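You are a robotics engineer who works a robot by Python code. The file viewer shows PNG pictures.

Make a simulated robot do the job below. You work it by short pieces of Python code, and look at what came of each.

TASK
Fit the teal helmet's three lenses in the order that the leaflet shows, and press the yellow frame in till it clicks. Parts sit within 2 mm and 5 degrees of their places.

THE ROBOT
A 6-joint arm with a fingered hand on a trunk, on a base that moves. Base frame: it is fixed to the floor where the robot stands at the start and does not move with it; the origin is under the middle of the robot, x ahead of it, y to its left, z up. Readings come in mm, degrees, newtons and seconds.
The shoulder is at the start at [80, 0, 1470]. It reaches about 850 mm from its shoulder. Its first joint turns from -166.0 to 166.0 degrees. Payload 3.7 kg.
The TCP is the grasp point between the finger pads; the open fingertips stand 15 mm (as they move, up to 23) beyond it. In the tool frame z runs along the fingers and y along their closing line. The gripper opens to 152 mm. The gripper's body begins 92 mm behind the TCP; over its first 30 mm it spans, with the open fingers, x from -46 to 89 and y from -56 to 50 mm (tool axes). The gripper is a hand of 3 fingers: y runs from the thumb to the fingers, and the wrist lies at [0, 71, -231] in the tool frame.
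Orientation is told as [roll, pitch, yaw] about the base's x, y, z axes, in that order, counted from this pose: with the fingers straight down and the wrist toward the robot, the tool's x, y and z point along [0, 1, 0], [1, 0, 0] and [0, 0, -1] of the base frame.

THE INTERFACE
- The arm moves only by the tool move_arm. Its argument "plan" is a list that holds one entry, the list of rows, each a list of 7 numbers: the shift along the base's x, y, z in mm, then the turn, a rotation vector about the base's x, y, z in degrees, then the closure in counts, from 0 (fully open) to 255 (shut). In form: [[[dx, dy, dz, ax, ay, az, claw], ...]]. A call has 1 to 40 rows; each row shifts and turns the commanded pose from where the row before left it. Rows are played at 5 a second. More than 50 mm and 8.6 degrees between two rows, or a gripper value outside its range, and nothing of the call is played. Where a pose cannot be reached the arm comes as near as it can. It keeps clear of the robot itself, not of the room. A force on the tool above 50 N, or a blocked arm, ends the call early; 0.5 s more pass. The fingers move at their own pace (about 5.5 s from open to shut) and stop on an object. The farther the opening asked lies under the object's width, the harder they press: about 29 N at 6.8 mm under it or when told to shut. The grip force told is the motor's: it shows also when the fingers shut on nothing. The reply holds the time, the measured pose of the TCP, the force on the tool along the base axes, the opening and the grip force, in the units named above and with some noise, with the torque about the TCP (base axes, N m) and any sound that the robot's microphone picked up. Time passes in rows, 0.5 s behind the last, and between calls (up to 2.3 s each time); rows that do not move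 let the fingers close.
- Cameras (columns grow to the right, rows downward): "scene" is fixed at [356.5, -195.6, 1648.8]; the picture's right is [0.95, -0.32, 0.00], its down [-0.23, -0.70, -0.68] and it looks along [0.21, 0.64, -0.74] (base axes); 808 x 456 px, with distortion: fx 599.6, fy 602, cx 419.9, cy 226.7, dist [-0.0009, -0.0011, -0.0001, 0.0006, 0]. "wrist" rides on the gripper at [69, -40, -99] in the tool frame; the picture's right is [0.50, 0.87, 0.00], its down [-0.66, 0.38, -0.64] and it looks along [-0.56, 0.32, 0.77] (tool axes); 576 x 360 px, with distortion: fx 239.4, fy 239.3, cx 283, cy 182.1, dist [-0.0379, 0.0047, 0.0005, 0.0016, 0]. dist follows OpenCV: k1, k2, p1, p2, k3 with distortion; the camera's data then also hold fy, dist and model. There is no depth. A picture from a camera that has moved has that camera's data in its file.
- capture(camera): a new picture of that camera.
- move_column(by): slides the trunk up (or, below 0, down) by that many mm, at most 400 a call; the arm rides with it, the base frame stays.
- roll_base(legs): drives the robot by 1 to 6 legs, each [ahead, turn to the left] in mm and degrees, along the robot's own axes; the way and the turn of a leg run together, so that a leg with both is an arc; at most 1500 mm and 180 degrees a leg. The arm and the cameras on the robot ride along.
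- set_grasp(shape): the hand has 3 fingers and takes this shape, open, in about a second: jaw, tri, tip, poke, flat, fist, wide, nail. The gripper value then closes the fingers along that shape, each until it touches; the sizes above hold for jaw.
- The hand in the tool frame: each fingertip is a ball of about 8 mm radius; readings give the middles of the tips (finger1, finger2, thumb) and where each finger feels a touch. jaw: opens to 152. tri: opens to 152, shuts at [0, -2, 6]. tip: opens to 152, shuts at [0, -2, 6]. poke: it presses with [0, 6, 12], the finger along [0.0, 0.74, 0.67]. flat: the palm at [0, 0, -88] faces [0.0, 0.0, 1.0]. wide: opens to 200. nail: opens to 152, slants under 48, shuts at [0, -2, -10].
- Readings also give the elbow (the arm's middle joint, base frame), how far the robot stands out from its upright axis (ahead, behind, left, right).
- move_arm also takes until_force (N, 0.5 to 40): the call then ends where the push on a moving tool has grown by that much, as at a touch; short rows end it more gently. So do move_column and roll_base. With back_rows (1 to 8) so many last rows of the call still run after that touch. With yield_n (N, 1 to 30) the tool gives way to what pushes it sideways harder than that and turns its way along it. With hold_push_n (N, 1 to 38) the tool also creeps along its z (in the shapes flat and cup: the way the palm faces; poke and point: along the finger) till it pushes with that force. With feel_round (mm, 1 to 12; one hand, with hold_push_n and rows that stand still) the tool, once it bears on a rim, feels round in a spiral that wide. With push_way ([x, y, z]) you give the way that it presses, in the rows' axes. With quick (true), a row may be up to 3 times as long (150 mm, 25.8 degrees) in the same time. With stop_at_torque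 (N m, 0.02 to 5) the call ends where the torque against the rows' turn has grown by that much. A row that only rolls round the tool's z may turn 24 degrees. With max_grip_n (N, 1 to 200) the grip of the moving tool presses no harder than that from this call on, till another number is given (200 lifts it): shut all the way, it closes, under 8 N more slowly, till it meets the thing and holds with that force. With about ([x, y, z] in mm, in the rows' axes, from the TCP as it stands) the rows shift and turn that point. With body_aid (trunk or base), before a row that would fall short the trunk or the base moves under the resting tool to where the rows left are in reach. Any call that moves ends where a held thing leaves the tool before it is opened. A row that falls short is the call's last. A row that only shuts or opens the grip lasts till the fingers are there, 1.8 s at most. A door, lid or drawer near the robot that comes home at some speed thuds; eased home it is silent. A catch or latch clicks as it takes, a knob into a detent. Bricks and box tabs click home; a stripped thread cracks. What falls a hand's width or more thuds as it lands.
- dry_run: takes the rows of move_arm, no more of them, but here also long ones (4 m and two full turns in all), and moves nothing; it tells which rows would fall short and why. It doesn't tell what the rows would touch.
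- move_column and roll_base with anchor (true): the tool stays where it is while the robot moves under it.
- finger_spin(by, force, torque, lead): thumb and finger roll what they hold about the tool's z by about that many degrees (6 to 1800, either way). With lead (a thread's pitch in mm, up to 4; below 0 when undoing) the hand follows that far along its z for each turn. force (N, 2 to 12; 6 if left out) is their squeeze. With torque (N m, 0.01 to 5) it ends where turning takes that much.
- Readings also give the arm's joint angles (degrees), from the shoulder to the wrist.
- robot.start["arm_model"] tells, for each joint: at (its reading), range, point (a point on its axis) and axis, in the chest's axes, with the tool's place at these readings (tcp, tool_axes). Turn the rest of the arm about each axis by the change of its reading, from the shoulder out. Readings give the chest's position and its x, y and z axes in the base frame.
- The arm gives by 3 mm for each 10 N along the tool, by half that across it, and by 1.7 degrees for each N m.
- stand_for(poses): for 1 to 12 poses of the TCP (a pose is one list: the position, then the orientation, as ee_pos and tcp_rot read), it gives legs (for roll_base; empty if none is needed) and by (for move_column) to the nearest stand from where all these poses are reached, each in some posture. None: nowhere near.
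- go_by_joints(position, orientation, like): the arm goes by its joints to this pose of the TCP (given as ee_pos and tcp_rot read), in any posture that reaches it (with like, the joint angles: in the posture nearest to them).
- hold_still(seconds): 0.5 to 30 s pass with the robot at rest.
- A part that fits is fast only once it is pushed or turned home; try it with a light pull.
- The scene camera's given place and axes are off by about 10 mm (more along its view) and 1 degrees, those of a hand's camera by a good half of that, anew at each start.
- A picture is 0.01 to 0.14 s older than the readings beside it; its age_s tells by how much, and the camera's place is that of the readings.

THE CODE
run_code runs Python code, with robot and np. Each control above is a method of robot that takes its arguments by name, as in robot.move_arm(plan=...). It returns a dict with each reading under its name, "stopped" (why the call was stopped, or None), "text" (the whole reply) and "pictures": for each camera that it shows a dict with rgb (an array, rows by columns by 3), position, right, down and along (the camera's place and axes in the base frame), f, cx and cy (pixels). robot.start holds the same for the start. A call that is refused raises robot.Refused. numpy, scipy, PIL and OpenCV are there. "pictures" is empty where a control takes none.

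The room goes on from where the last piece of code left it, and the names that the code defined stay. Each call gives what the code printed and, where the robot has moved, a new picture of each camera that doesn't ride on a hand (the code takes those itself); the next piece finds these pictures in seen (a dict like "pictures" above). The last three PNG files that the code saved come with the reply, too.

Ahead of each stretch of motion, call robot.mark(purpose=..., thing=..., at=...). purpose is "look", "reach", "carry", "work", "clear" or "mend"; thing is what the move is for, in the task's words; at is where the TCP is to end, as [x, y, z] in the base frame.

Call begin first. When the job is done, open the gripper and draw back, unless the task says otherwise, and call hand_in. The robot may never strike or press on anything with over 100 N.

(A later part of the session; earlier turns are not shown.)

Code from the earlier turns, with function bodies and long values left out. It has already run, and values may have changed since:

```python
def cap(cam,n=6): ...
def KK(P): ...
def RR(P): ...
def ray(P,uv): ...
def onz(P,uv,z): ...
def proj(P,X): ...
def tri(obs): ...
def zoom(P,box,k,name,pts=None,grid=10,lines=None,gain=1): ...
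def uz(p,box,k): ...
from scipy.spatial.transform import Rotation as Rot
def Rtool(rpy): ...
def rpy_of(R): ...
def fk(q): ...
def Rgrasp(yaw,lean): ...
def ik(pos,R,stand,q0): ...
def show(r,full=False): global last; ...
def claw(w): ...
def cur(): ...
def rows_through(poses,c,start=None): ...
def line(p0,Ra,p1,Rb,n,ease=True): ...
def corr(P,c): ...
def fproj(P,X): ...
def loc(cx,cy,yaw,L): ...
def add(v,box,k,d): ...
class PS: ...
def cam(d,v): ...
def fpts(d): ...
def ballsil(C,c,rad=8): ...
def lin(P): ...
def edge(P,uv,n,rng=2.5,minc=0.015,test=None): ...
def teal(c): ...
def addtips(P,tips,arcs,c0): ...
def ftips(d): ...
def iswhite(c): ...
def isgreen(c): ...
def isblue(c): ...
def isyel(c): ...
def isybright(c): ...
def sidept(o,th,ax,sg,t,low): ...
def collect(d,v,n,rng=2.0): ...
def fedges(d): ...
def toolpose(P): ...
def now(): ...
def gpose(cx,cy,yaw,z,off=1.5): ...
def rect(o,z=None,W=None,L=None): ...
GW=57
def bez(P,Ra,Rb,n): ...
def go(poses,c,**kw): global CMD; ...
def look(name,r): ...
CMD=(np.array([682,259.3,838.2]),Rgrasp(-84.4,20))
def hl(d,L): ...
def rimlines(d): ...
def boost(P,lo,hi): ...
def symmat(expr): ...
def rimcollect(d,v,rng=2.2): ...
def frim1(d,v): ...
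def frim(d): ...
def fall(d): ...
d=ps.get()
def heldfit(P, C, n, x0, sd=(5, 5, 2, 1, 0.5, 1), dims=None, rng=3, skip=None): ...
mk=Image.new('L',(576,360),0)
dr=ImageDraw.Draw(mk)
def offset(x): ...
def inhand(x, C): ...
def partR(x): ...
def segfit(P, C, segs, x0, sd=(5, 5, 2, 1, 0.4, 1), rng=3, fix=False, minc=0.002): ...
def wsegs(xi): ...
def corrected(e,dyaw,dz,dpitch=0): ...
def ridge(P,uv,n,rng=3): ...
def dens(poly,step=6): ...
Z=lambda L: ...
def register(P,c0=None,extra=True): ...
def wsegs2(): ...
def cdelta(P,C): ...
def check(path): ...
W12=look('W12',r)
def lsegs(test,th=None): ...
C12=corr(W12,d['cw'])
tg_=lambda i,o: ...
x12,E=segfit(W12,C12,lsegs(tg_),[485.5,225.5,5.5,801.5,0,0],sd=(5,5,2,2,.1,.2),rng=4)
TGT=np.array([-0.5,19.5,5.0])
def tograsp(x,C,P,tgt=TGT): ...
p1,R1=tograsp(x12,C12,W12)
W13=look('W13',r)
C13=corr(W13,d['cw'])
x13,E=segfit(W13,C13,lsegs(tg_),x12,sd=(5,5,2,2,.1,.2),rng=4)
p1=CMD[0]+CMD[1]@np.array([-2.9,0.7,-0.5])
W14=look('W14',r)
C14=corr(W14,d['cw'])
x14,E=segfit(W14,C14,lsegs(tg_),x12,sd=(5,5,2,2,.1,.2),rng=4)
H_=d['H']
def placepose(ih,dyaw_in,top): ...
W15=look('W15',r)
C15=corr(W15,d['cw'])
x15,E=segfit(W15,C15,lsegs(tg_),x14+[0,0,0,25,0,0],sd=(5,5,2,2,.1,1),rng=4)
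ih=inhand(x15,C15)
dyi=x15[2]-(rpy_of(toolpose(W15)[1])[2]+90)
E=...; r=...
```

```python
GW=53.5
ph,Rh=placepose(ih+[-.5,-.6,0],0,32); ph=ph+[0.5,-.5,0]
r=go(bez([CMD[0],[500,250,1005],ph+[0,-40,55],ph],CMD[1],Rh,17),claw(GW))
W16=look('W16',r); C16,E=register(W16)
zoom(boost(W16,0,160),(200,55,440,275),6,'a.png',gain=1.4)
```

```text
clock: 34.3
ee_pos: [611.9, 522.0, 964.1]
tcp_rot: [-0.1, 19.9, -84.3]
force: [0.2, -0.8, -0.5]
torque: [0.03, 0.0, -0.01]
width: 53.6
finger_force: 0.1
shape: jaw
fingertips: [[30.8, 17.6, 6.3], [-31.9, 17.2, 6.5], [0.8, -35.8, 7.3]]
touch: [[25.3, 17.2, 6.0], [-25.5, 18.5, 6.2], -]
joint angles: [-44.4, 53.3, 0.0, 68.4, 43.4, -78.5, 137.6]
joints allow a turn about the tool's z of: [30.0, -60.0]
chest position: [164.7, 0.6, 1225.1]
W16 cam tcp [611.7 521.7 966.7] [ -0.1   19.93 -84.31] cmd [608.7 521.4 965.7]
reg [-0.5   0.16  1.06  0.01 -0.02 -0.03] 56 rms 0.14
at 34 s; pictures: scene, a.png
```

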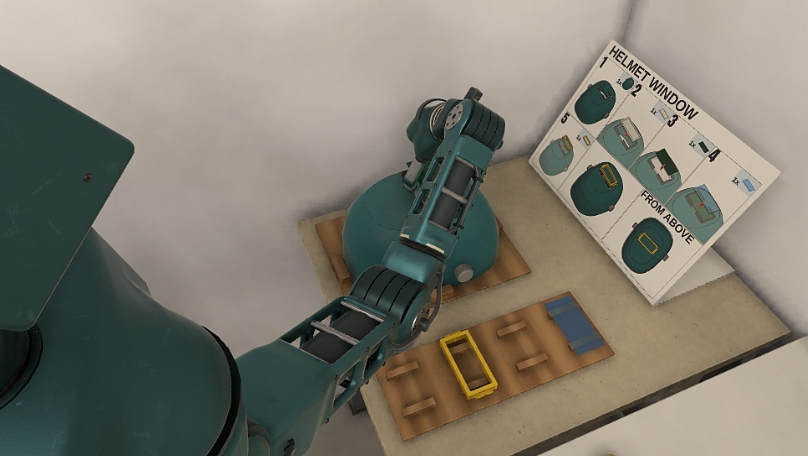

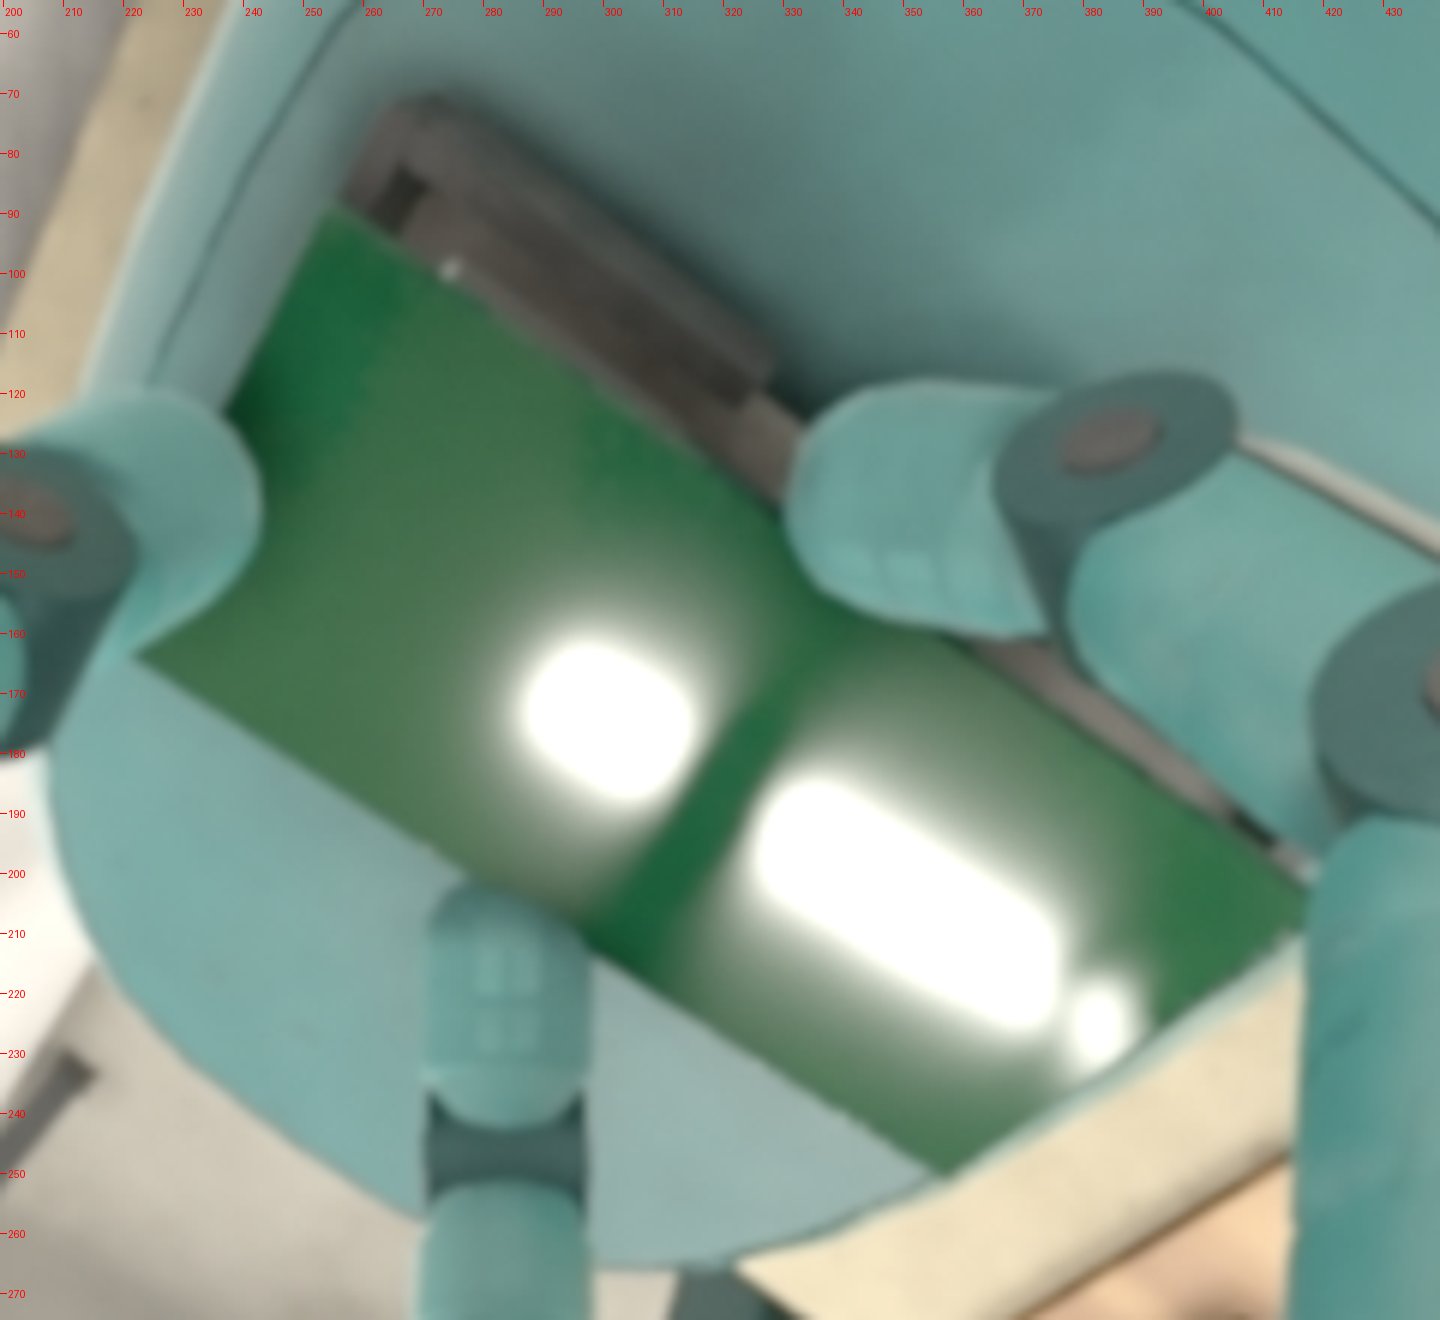

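```python
dr.ellipse([200,112,249,169],fill=1); MASK=np.array(mk)>0
gr=lambda c:c[1]/(c[0]+c[2]+1)
tg2=lambda i,o:gr(i)>gr(o)*1.03
for th in(2,3):
    x,E=segfit(W15,C15,lsegs(tg2,th),x15,sd=(5,5,2,2,.3,5),rng=3,minc=.001); print(inhand(x,C15))
    x16,E=segfit(W16,C16,lsegs(tg2,th),[611,506,5.5,955,0,5.5],sd=(5,5,2,2,.3,5),rng=4,minc=.001); print(inhand(x16,C16)); e16=offset(x16)
zoom(boost(W16,0,160),(200,55,440,275),6,'a.png',gain=1.4,pts=E[:,4:6],lines=[fproj(C16,L) for L in rimlines(d)])
```

```text
fit [485.94 225.79   5.74 825.79  -0.55   3.26] rms 0.33 [(21, -0.01), (6, 0.01), (14, 0.01), (14, 0.09)]
[-0.8189066  19.04792543  5.4693117 ]
fit [611.34 504.74   5.7  955.    -0.16   5.28] rms 0.27 [(21, -0.01), (5, 0.02), (8, 0.05), (15, 0.04)]
[-0.2177668  18.70215486  4.44760139]
in pocket frame: dx,dy,top over floor [ 2.32 -1.73 32.22] dyaw 0.4
fit [485.61 225.78   5.84 825.62  -1.06   3.06] rms 0.26 [(21, 0.01), (6, -0.01), (15, -0.0), (13, 0.05)]
[-1.14552777 19.08906117  5.63911438]
fit [610.97 504.74   5.86 954.77  -0.65   5.03] rms 0.25 [(21, 0.02), (5, -0.02), (8, -0.0), (16, 0.06)]
[-0.58608522 18.73905022  4.67464689]
in pocket frame: dx,dy,top over floor [ 1.95 -1.69 31.99] dyaw 0.56
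at 34 s; pictures: a.png
```

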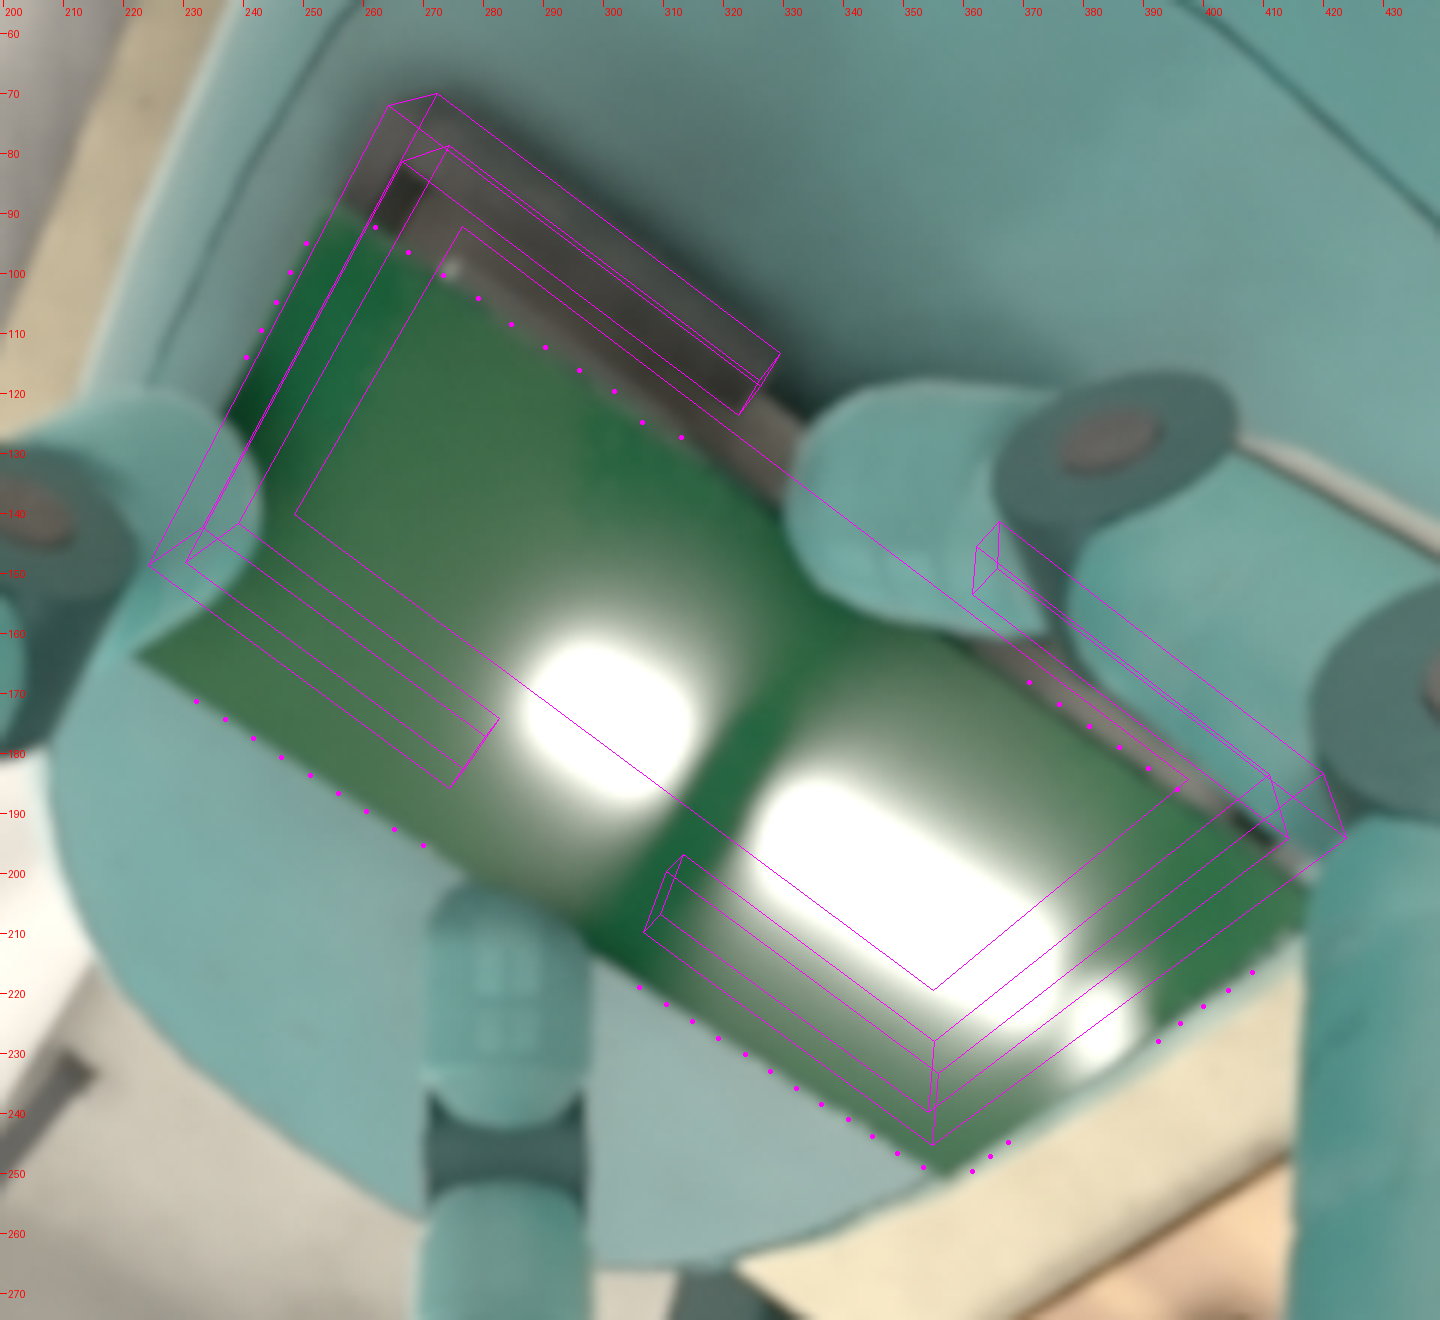

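```python
p1,R1=corrected([0.1,-2.2],.4,-10.5,3.2)
r=go(line(*CMD,p1,R1,4),claw(GW))
W17=look('W17',r); C17,E=register(W17)
for th in(2,3):
    x17,E=segfit(W17,C17,lsegs(tg2,th),[609,506.3,5.3,944.3,0,2],sd=(5,5,2,2,.3,5),rng=4,minc=.001); print(inhand(x17,C17)); e17=offset(x17)
zoom(boost(W17,0,160),(200,55,440,275),6,'a.png',gain=1.4,pts=E[:,4:6],lines=[fproj(C17,L) for L in rimlines(d)])
```

```text
clock: 35.6
ee_pos: [609.8, 523.1, 953.2]
tcp_rot: [0.1, 16.8, -84.7]
force: [-0.8, -0.3, -0.4]
torque: [-0.05, 0.0, 0.0]
width: 54.0
finger_force: 0.0
shape: jaw
fingertips: [[30.8, 17.6, 6.3], [-31.9, 17.2, 6.5], [0.8, -35.8, 7.3]]
touch: [[24.6, 18.0, 5.4], [-26.3, 18.3, 5.9], -]
joint angles: [-45.7, 54.2, 0.0, 65.6, 40.4, -78.3, 137.8]
joints allow a turn about the tool's z of: [30.0, -50.0]
chest position: [164.7, 0.6, 1225.1]
W17 cam tcp [608.2 524.7 954.4] [  0.11  16.76 -84.69] cmd [608.4 524.2 954.3]
reg [ 0.68  0.21 -0.57  0.09 -0.03 -0.04] 56 rms 0.25
fit [608.39 506.65   6.08 943.96  -0.31   1.3 ] rms 0.45 [(21, -0.02), (5, 0.02), (12, -0.02), (15, 0.08)]
[-1.06605127 18.51000705  5.39274804]
in pocket frame: dx,dy,top over floor [-0.44  0.44 21.18] dyaw 0.78
fit [608.01 506.64   6.24 943.71  -0.75   1.08] rms 0.43 [(21, 0.0), (5, -0.01), (11, -0.01), (14, 0.13)]
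[-1.44744179 18.56042008  5.63671038]
in pocket frame: dx,dy,top over floor [-0.82  0.47 20.93] dyaw 0.94
at 36 s; pictures: scene, a.png
```

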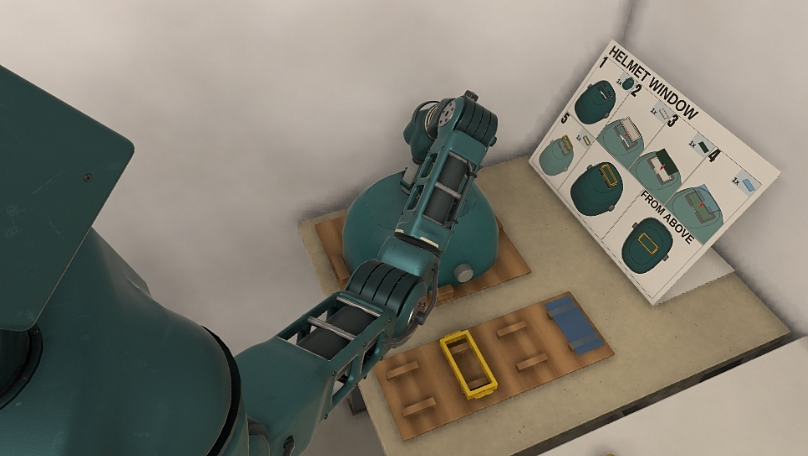

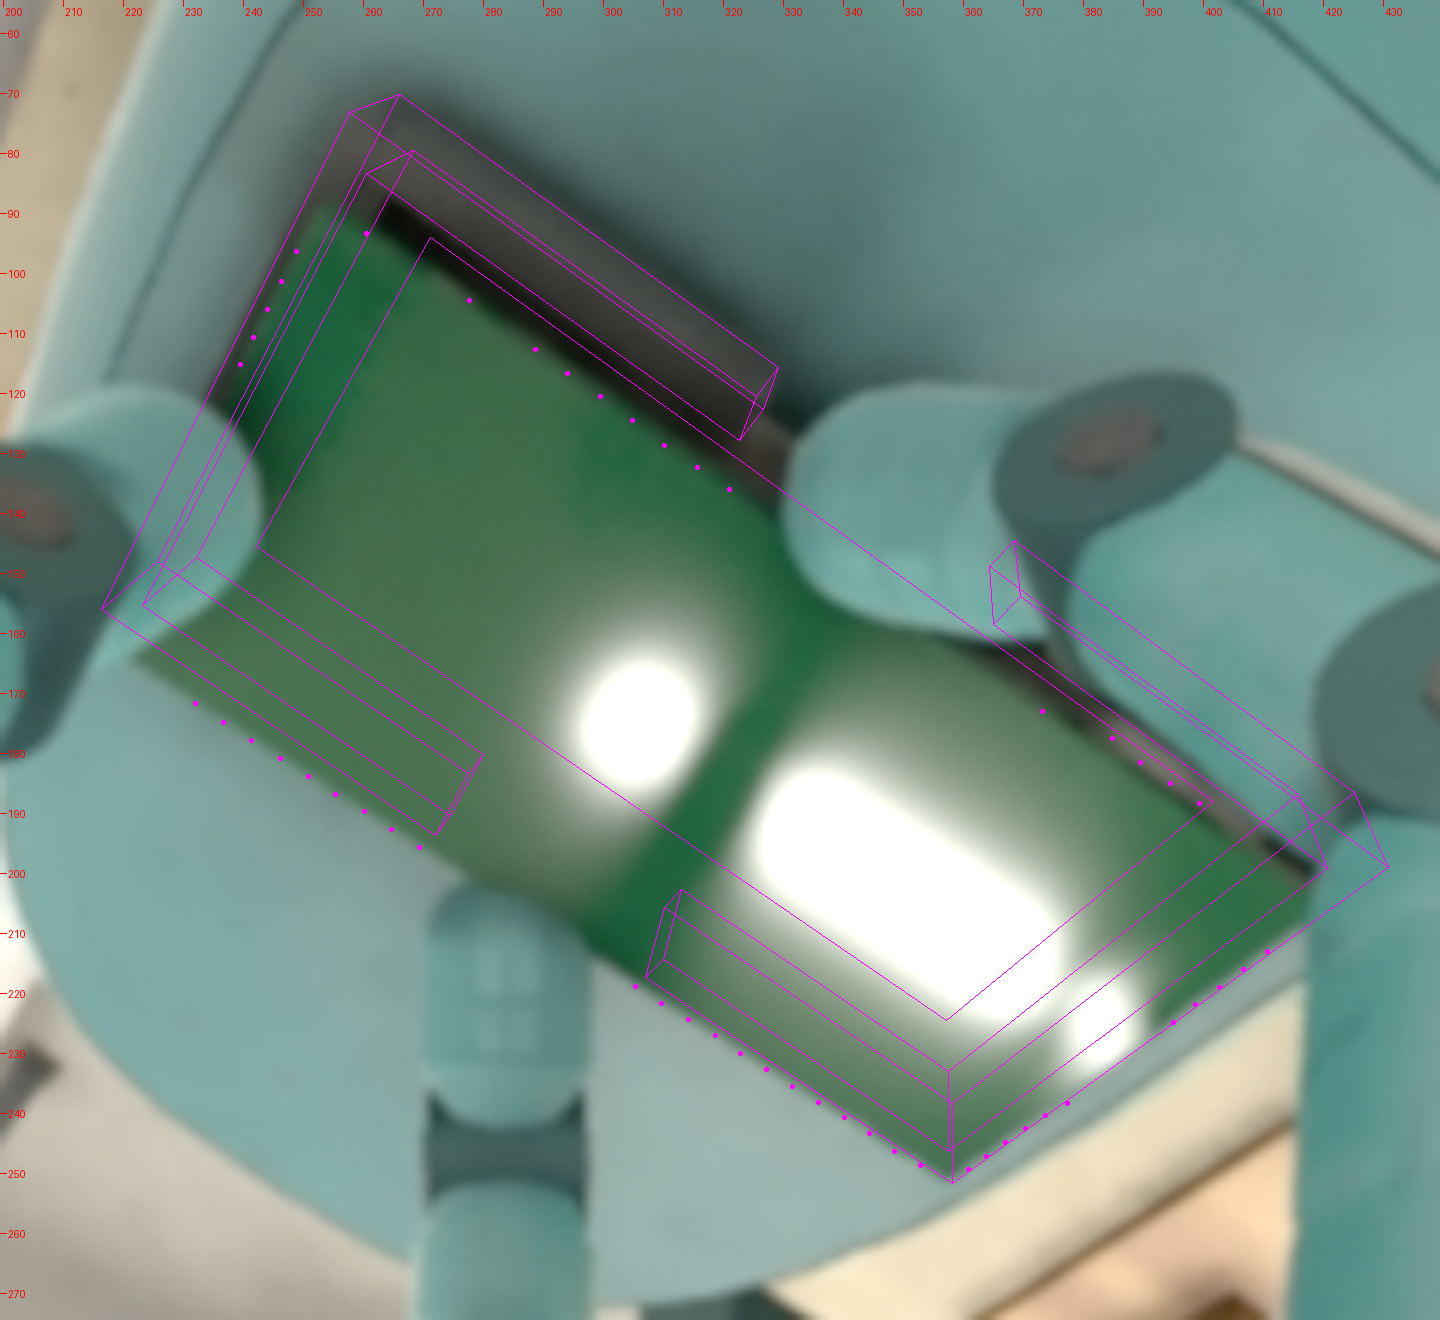

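```python
x,E=segfit(W16,C16,lsegs(tg2),[611,505,5.6,955,0,5.5],sd=(5,5,1,2,.3,5),rng=3,minc=.001); print(inhand(x,C16)); offset(x)
x17,E=segfit(W17,C17,lsegs(tg2),[609,506.3,5.3,944.3,0,2.3],sd=(5,5,1,2,.3,5),rng=3,minc=.001); print(inhand(x17,C17)); e17=offset(x17)
segfit(W17,C17,lsegs(tg2,0),x17,fix=True,rng=2,minc=.001);
```

```text
fit [611.76 504.71   5.13 955.47  -0.05   5.86] rms 0.13 [(21, 0.0), (5, 0.0), (8, -0.0)]
[ 0.1885748  18.61111607  3.98063803]
in pocket frame: dx,dy,top over floor [ 2.73 -1.8  32.69] dyaw -0.17
fit [609.03 506.63   5.34 944.64  -0.     2.13] rms 0.21 [(21, 0.0), (5, -0.0), (12, -0.06)]
[-0.43573677 18.39400657  4.72398212]
in pocket frame: dx,dy,top over floor [ 0.19  0.36 21.86] dyaw 0.04
fit [609.03 506.63   5.34 944.64  -0.     2.13] rms 0.58 [(21, -0.0), (5, 0.02), (12, -0.05), (18, -0.26)]
at 36 s; pictures: none, as the robot has not moved
```

```python
p1,R1=corrected([-0.3,0.35],.1,-12,0)
r=go(line(*CMD,p1,R1,8,ease=False),claw(GW),until_force=3)
W18=look('W18',r); C18,E=register(W18)
x18,E=segfit(W18,C18,lsegs(tg2),[609,506.3,5.3,934,0,2],sd=(5,5,1,2,.3,5),rng=4,minc=.001); print(inhand(x18,C18)); e18=offset(x18)
zoom(boost(W18,0,160),(200,55,440,275),6,'a.png',gain=1.4)
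```

```text
clock: 37.4
ee_pos: [608.3, 522.8, 942.6]
tcp_rot: [0.1, 16.9, -84.7]
force: [0.0, 0.2, 1.8]
torque: [-0.04, 0.01, -0.02]
width: 53.5
finger_force: 0.1
shape: jaw
fingertips: [[30.8, 17.6, 6.3], [-31.9, 17.2, 6.5], [0.8, -35.8, 7.3]]
touch: [[25.8, 17.5, 6.9], [-26.2, 19.1, 8.1], -]
joint angles: [-45.8, 53.1, 0.0, 65.4, 40.5, -77.3, 136.9]
joints allow a turn about the tool's z of: [30.0, -50.0]
chest position: [164.7, 0.5, 1225.1]
W18 cam tcp [608.8 523.7 944.3] [  0.11  16.91 -84.75] cmd [608.8 523.9 942.3]
reg [-0.28  0.4   0.85  0.02 -0.02 -0.02] 54 rms 0.23
fit [608.72 506.75   4.92 935.4    0.01   4.46] rms 0.36 [(12, 0.01), (5, -0.01), (2, -0.01)]
[ 0.11383196 17.3301346   3.11369967]
in pocket frame: dx,dy,top over floor [-0.1   0.52 12.62] dyaw -0.38
at 37 s; pictures: scene, a.png
```

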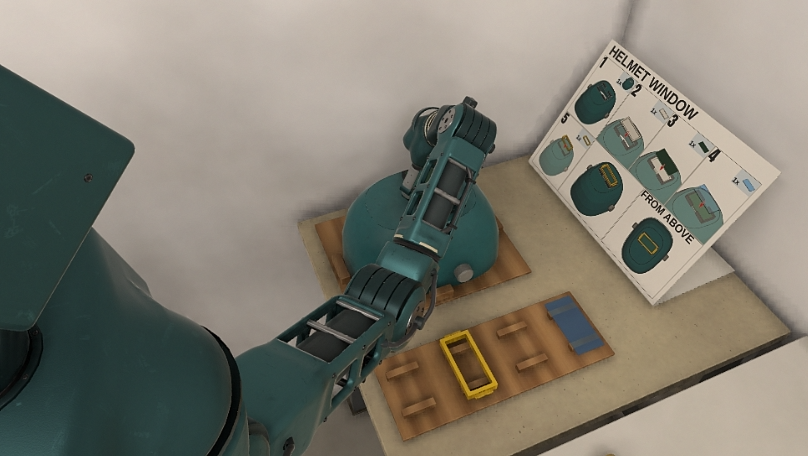

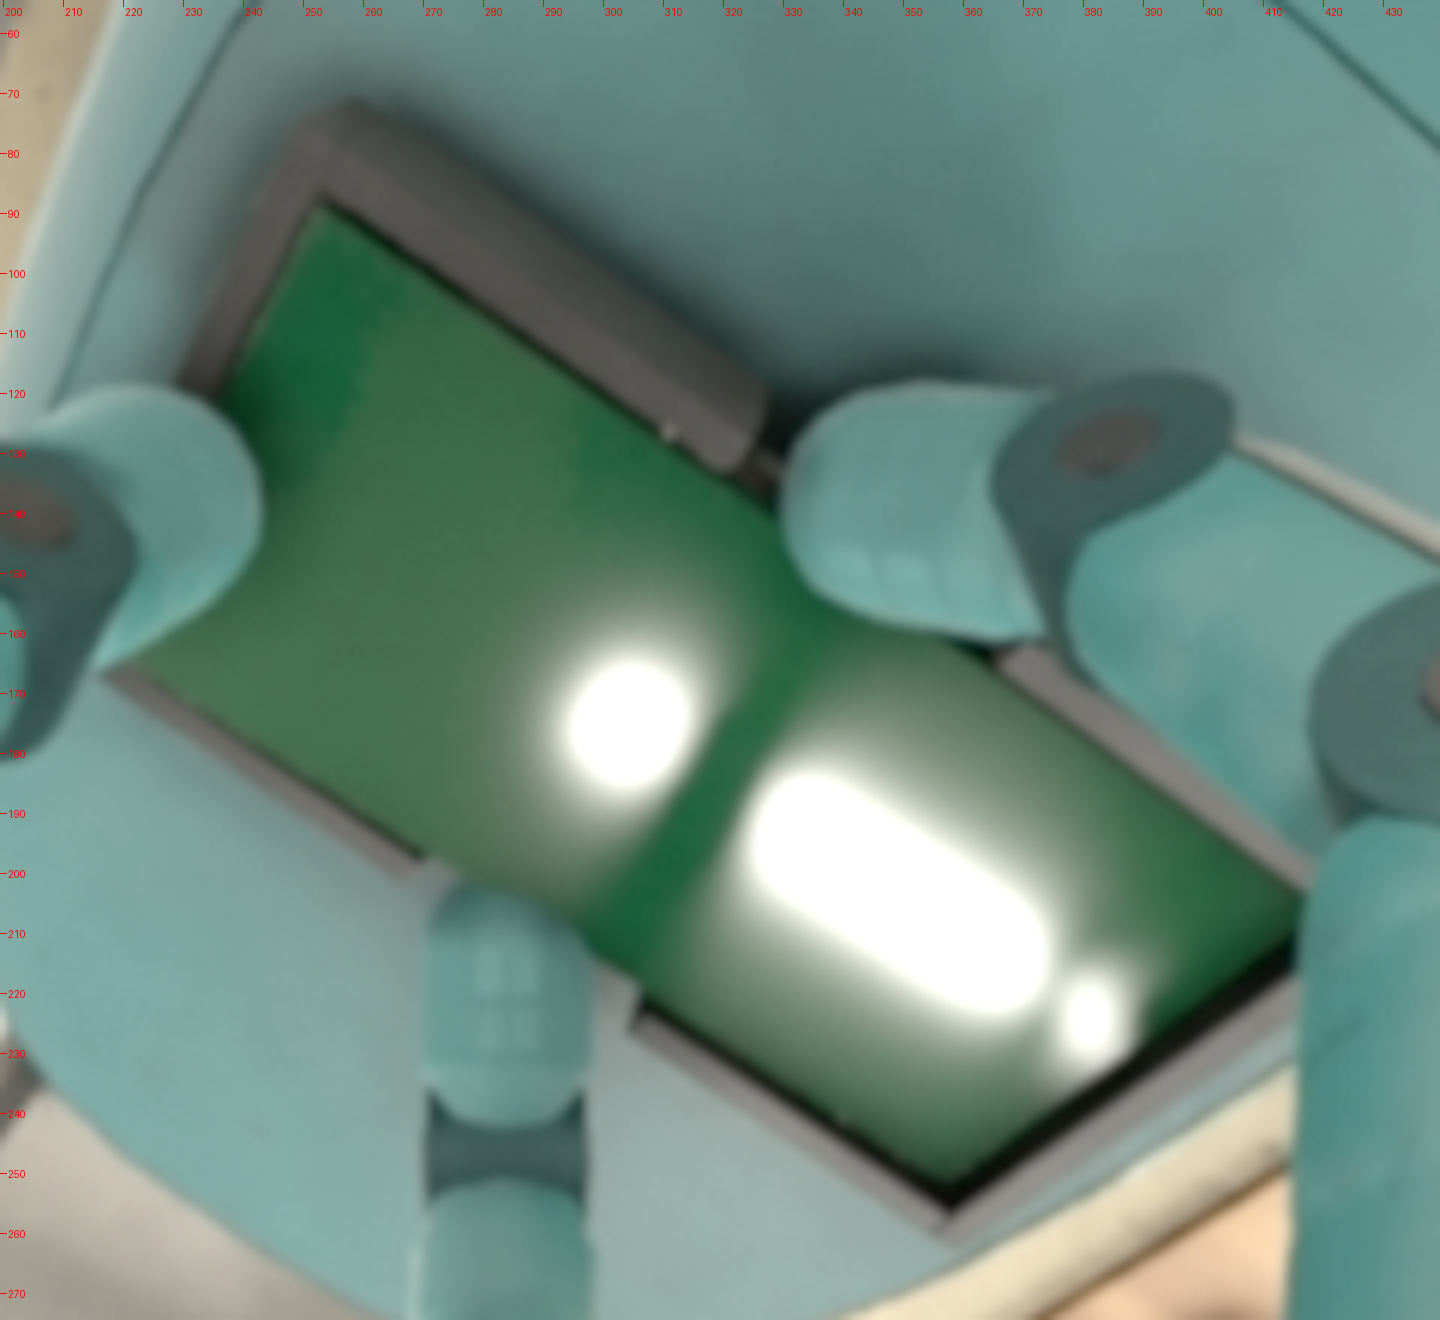

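```python
robot.mark(purpose='clear',thing='green lens',at=(CMD[0]+[0,0,17]).tolist())
pp=(CMD[0]+[0,0,.5],CMD[1])
r=go([pp,pp,pp],claw(67))
W19=look('W19',r); C19,E=register(W19)
zoom(boost(W19,0,160),(200,55,440,275),6,'a.png',gain=1.4)
zoom(boost(W19,0,160),(200,55,440,275),6,'b.png',gain=1.4,lines=[fproj(C19,rect([*H_[:3],H_[3]+6,50.65,107.7]))])
```

```text
clock: 38.9
ee_pos: [608.2, 522.9, 942.4]
tcp_rot: [0.0, 16.8, -84.7]
force: [0.1, 0.7, 2.2]
mean force: [0.63, 0.13, 1.91]
torque: [-0.03, 0.02, 0.06]
width: 63.5
finger_force: 0.1
shape: jaw
fingertips: [[33.3, 19.1, 6.1], [-33.2, 18.7, 5.9], [0.0, -41.8, 5.4]]
touch: [[27.6, 21.2, 10.7], [-29.1, 22.5, 11.9], -]
joint angles: [-45.8, 53.2, 0.0, 65.1, 40.5, -77.2, 136.8]
joints allow a turn about the tool's z of: [30.0, -50.0]
chest position: [164.5, 0.3, 1225.1]
W19 cam tcp [608.7 523.8 944.1] [  0.08  16.84 -84.74] cmd [608.8 523.9 942.8]
reg [-0.22  0.38  0.83  0.02 -0.02 -0.01] 54 rms 0.24
at 39 s; pictures: scene, a.png, b.png
```

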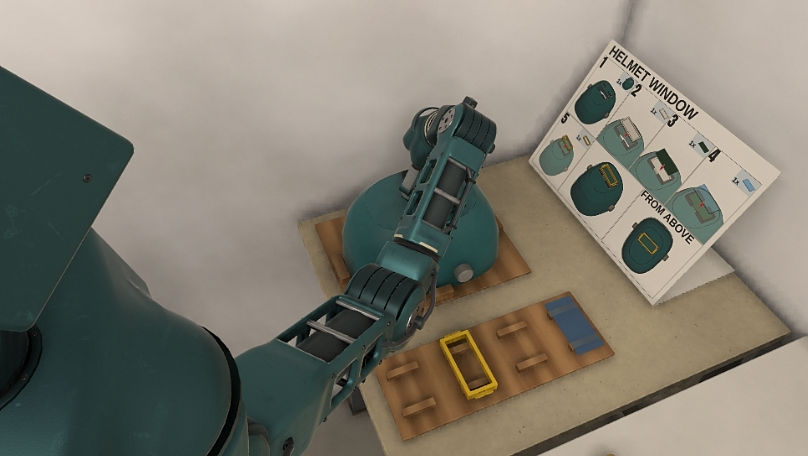

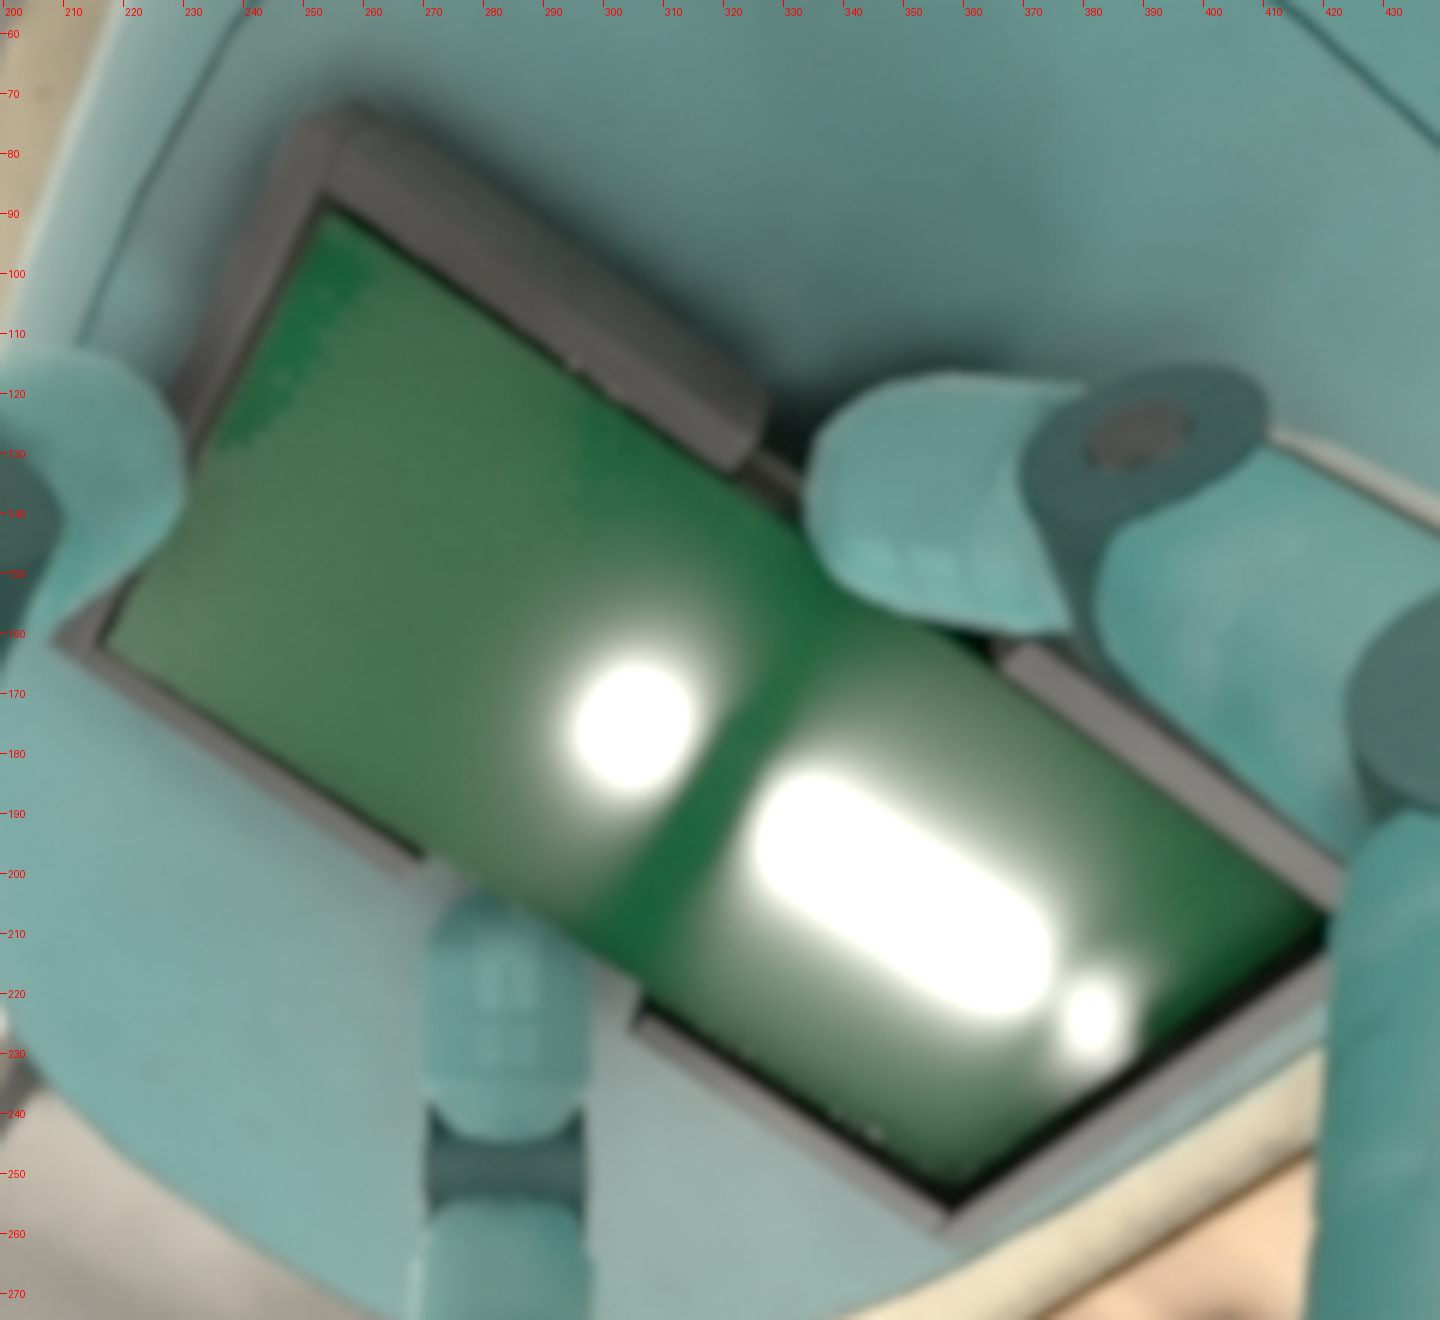

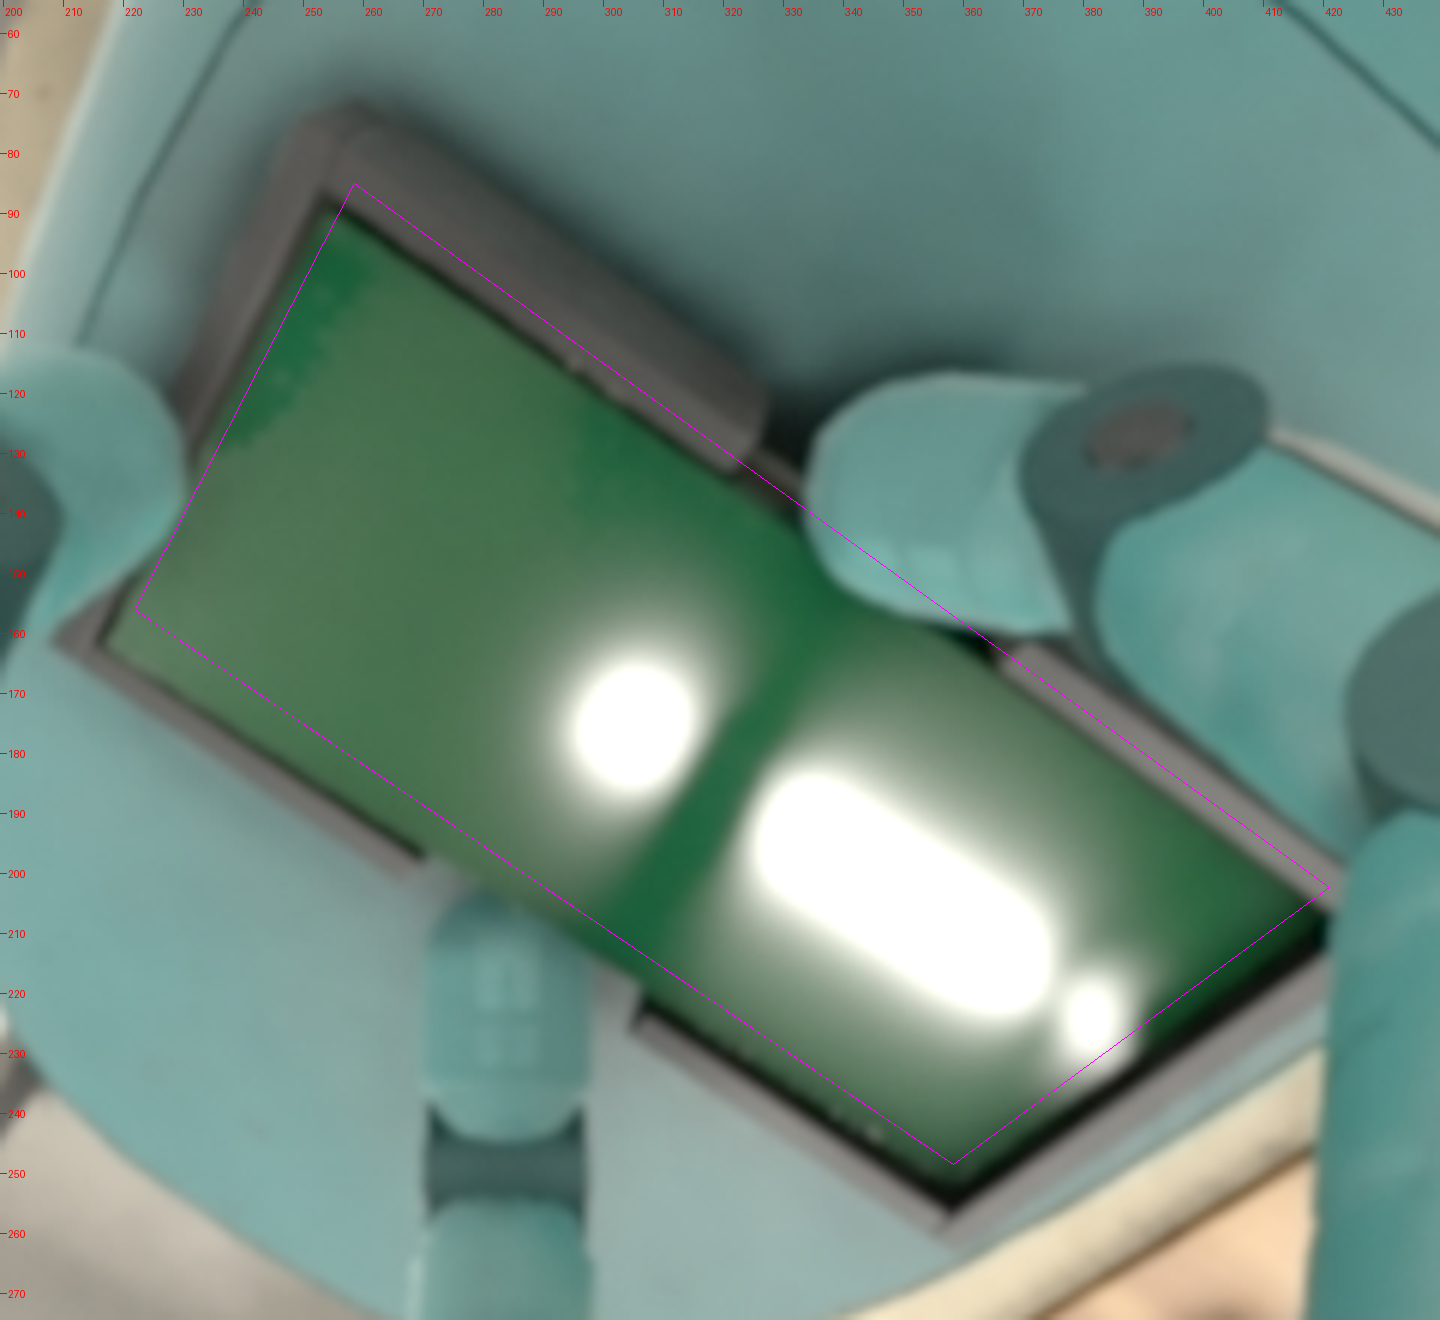

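```python
pp=(CMD[0]+[0,0,1.0],CMD[1])
r=go([pp,pp,pp],claw(75))
W20=look('W20',r); C20,E=register(W20)
zoom(boost(W20,0,160),(200,55,440,275),6,'b.png',gain=1.4,lines=[fproj(C20,rect([*H_[:3],H_[3]+6,50.65,107.7]))])
```

```text
clock: 39.7
ee_pos: [607.6, 523.7, 944.7]
tcp_rot: [0.0, 16.8, -84.7]
force: [0.2, 1.6, 4.4]
mean force: [-0.33, 0.47, 3.42]
torque: [-0.08, 0.0, 0.0]
width: 75.6
finger_force: 0.1
shape: jaw
fingertips: [[40.4, 22.6, 5.7], [-40.4, 24.3, 6.3], [0.1, -44.6, 6.2]]
touch: [[38.6, 28.3, 16.2], [-39.0, 27.5, 14.8], -]
joint angles: [-45.8, 53.3, 0.0, 65.2, 40.5, -77.4, 137.0]
joints allow a turn about the tool's z of: [30.0, -50.0]
chest position: [164.3, 0.3, 1225.1]
W20 cam tcp [607.6 523.4 944.5] [  0.11  16.84 -84.72] cmd [608.8 523.9 943.8]
reg [-0.59  0.02 -0.72  0.1  -0.06 -0.06] 54 rms 0.33
at 40 s; pictures: scene, b.png
```

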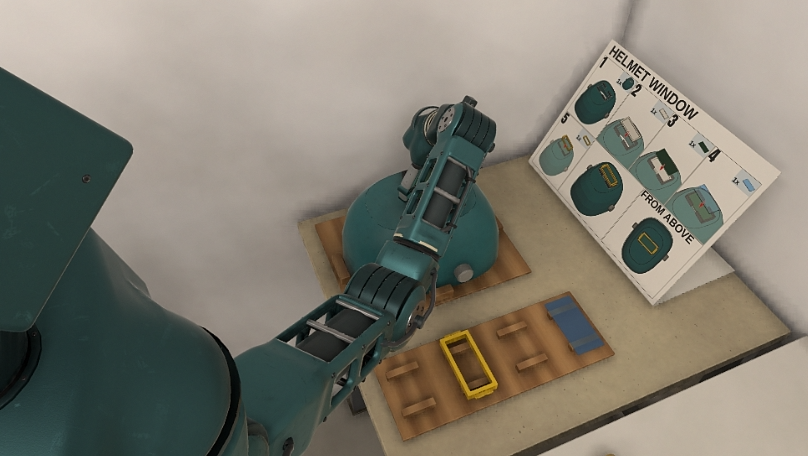

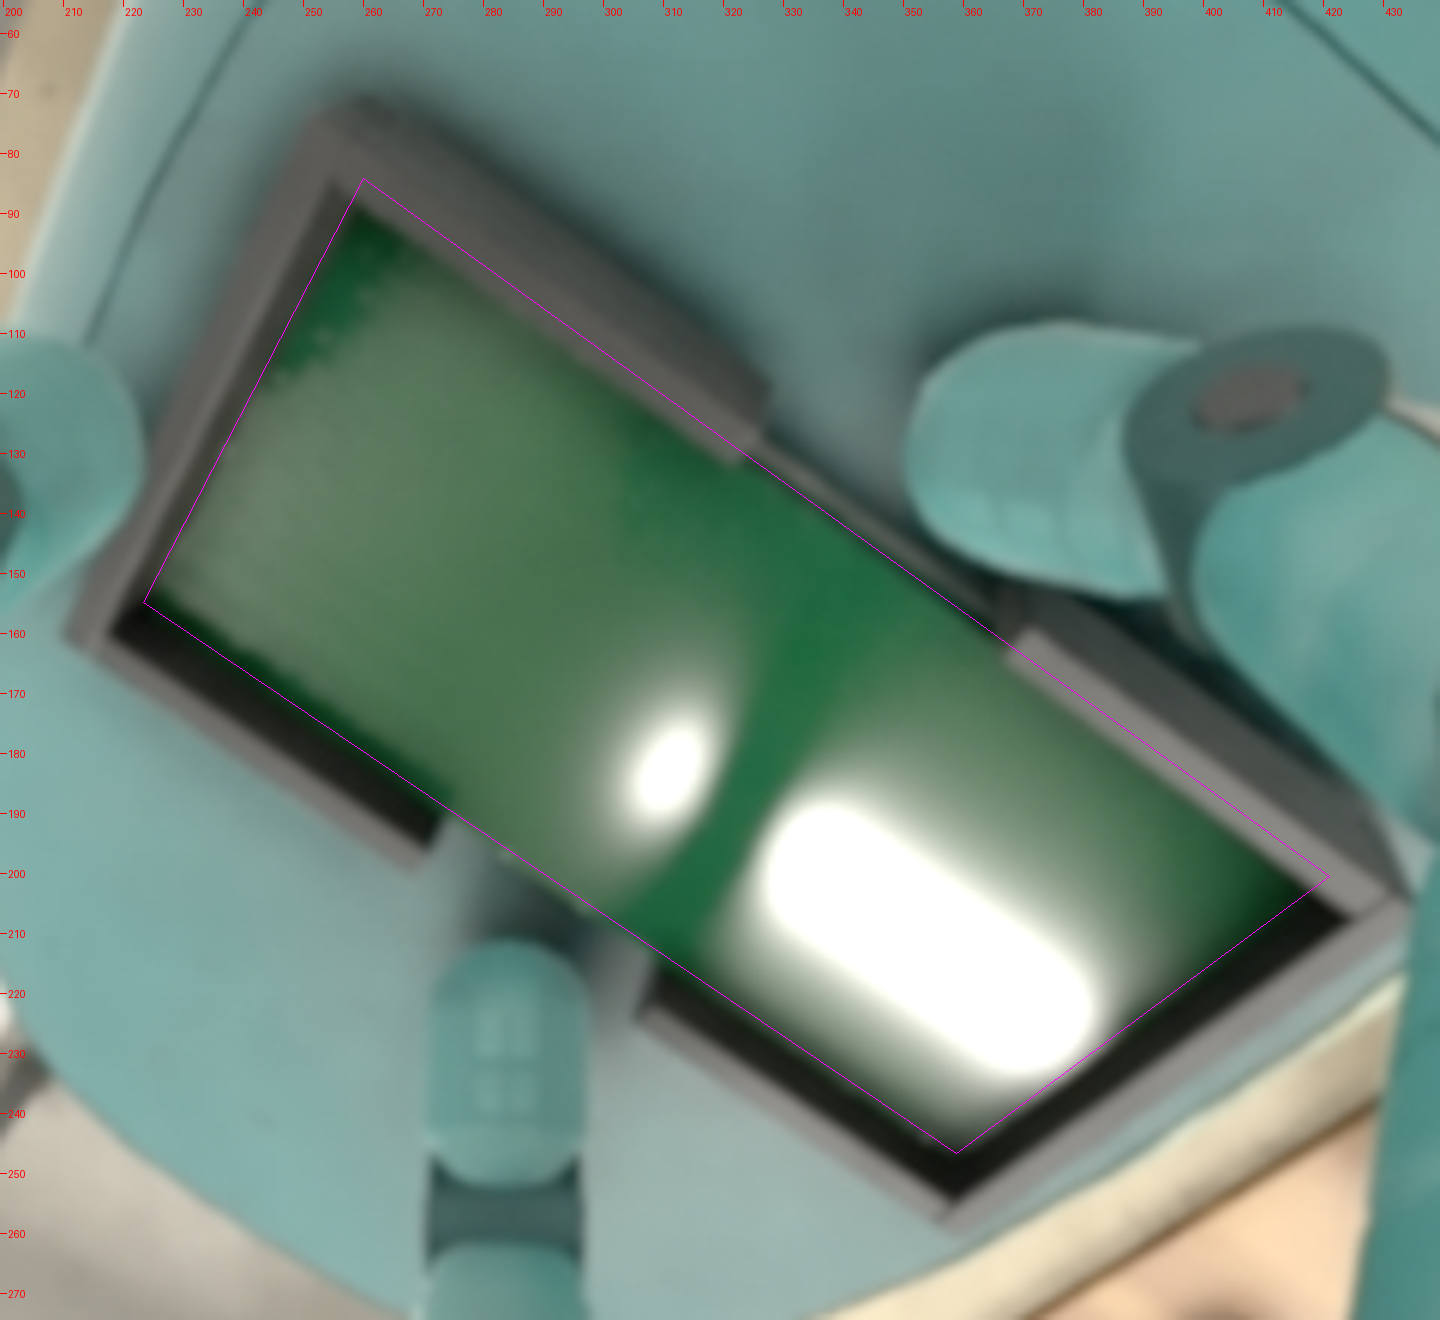

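```python
o=d['b']; pb,Rbl=gpose(o[0],o[1],o[2],800,off=1.8)
up=[(CMD[0]+[0,0.3,6],CMD[1]),(CMD[0]+[0,0.5,17],CMD[1])]
path=up+bez([up[-1][0],up[-1][0]+[0,0,55],[760,290,1000],pb+[0,0,16]],CMD[1],Rbl,16)
check(path+[(pb,Rbl)])
print(robot.dry_run(plan=[rows_through(path+[(pb+[1,1,-2],Rbl)],claw(76),CMD)])['text'])
```

```text
[609. 524. 950.] [-46.  54.   0.  66.  40. -78. 138.] 0.0 [ 450.  214. 1052.]
[609. 524. 961.] [-46.  55.   0.  66.  40. -79. 139.] 0.0 [ 452.  216. 1057.]
[610. 523. 968.] [-46.  55.   0.  67.  40. -80. 140.] 0.0 [ 454.  217. 1060.]
[615. 514. 978.] [-45.  56.   0.  68.  40. -82. 140.] 0.0 [ 459.  213. 1062.]
[625. 499. 985.] [-43.  56.   0.  70.  42. -84. 140.] 0.0 [ 465.  206. 1061.]
[638. 479. 988.] [-40.  55.   0.  72.  43. -86. 139.] 0.0 [ 474.  195. 1059.]
[654. 455. 989.] [-37.  55.   0.  73.  46. -88. 138.] 0.0 [ 483.  181. 1056.]
[671. 428. 985.] [-33.  54.   0.  73.  48. -90. 136.] 0.0 [ 492.  165. 1053.]
[690. 400. 978.] [-30.  53.   0.  73.  50. -91. 133.] 0.0 [ 501.  147. 1050.]
[709. 372. 967.] [-26.  53.   0.  71.  53. -92. 129.] 0.0 [ 508.  129. 1047.]
[727. 346. 952.] [-22.  53.   0.  68.  55. -93. 125.] 0.0 [ 515.  112. 1045.]
[743. 322. 933.] [-19.  52.   0.  64.  56. -92. 119.] 0.0 [ 520.   98. 1044.]
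[757. 302. 911.] [-17.  52.   0.  59.  57. -91. 114.] 0.0 [ 524.   86. 1045.]
[767. 288. 889.] [-15.  53.   0.  53.  58. -90. 108.] 0.0 [ 528.   77. 1047.]
[774. 279. 867.] [-14.  54.   0.  46.  59. -88. 103.] 0.0 [ 531.   72. 1051.]
[778. 273. 849.] [-13.  55.   0.  40.  59. -86.  98.] 0.0 [ 535.   69. 1056.]
[781. 271. 836.] [-13.  56.   0.  34.  60. -84.  94.] 0.0 [ 539.   68. 1063.]
[782. 270. 828.] [-13.  57.   0.  30.  60. -82.  91.] 0.0 [ 542.   68. 1068.]
[782. 270. 812.] [-13.  60.   0.  19.  61. -78.  84.] 0.0 [ 551.   70. 1087.]
every row is in reach
fingertips at the last pose, as now bent (base frame): [[825.0, 255.0, 795.0], [744.0, 246.0, 795.0], [778.0, 315.0, 819.0]]
at 40 s; pictures: scene
```

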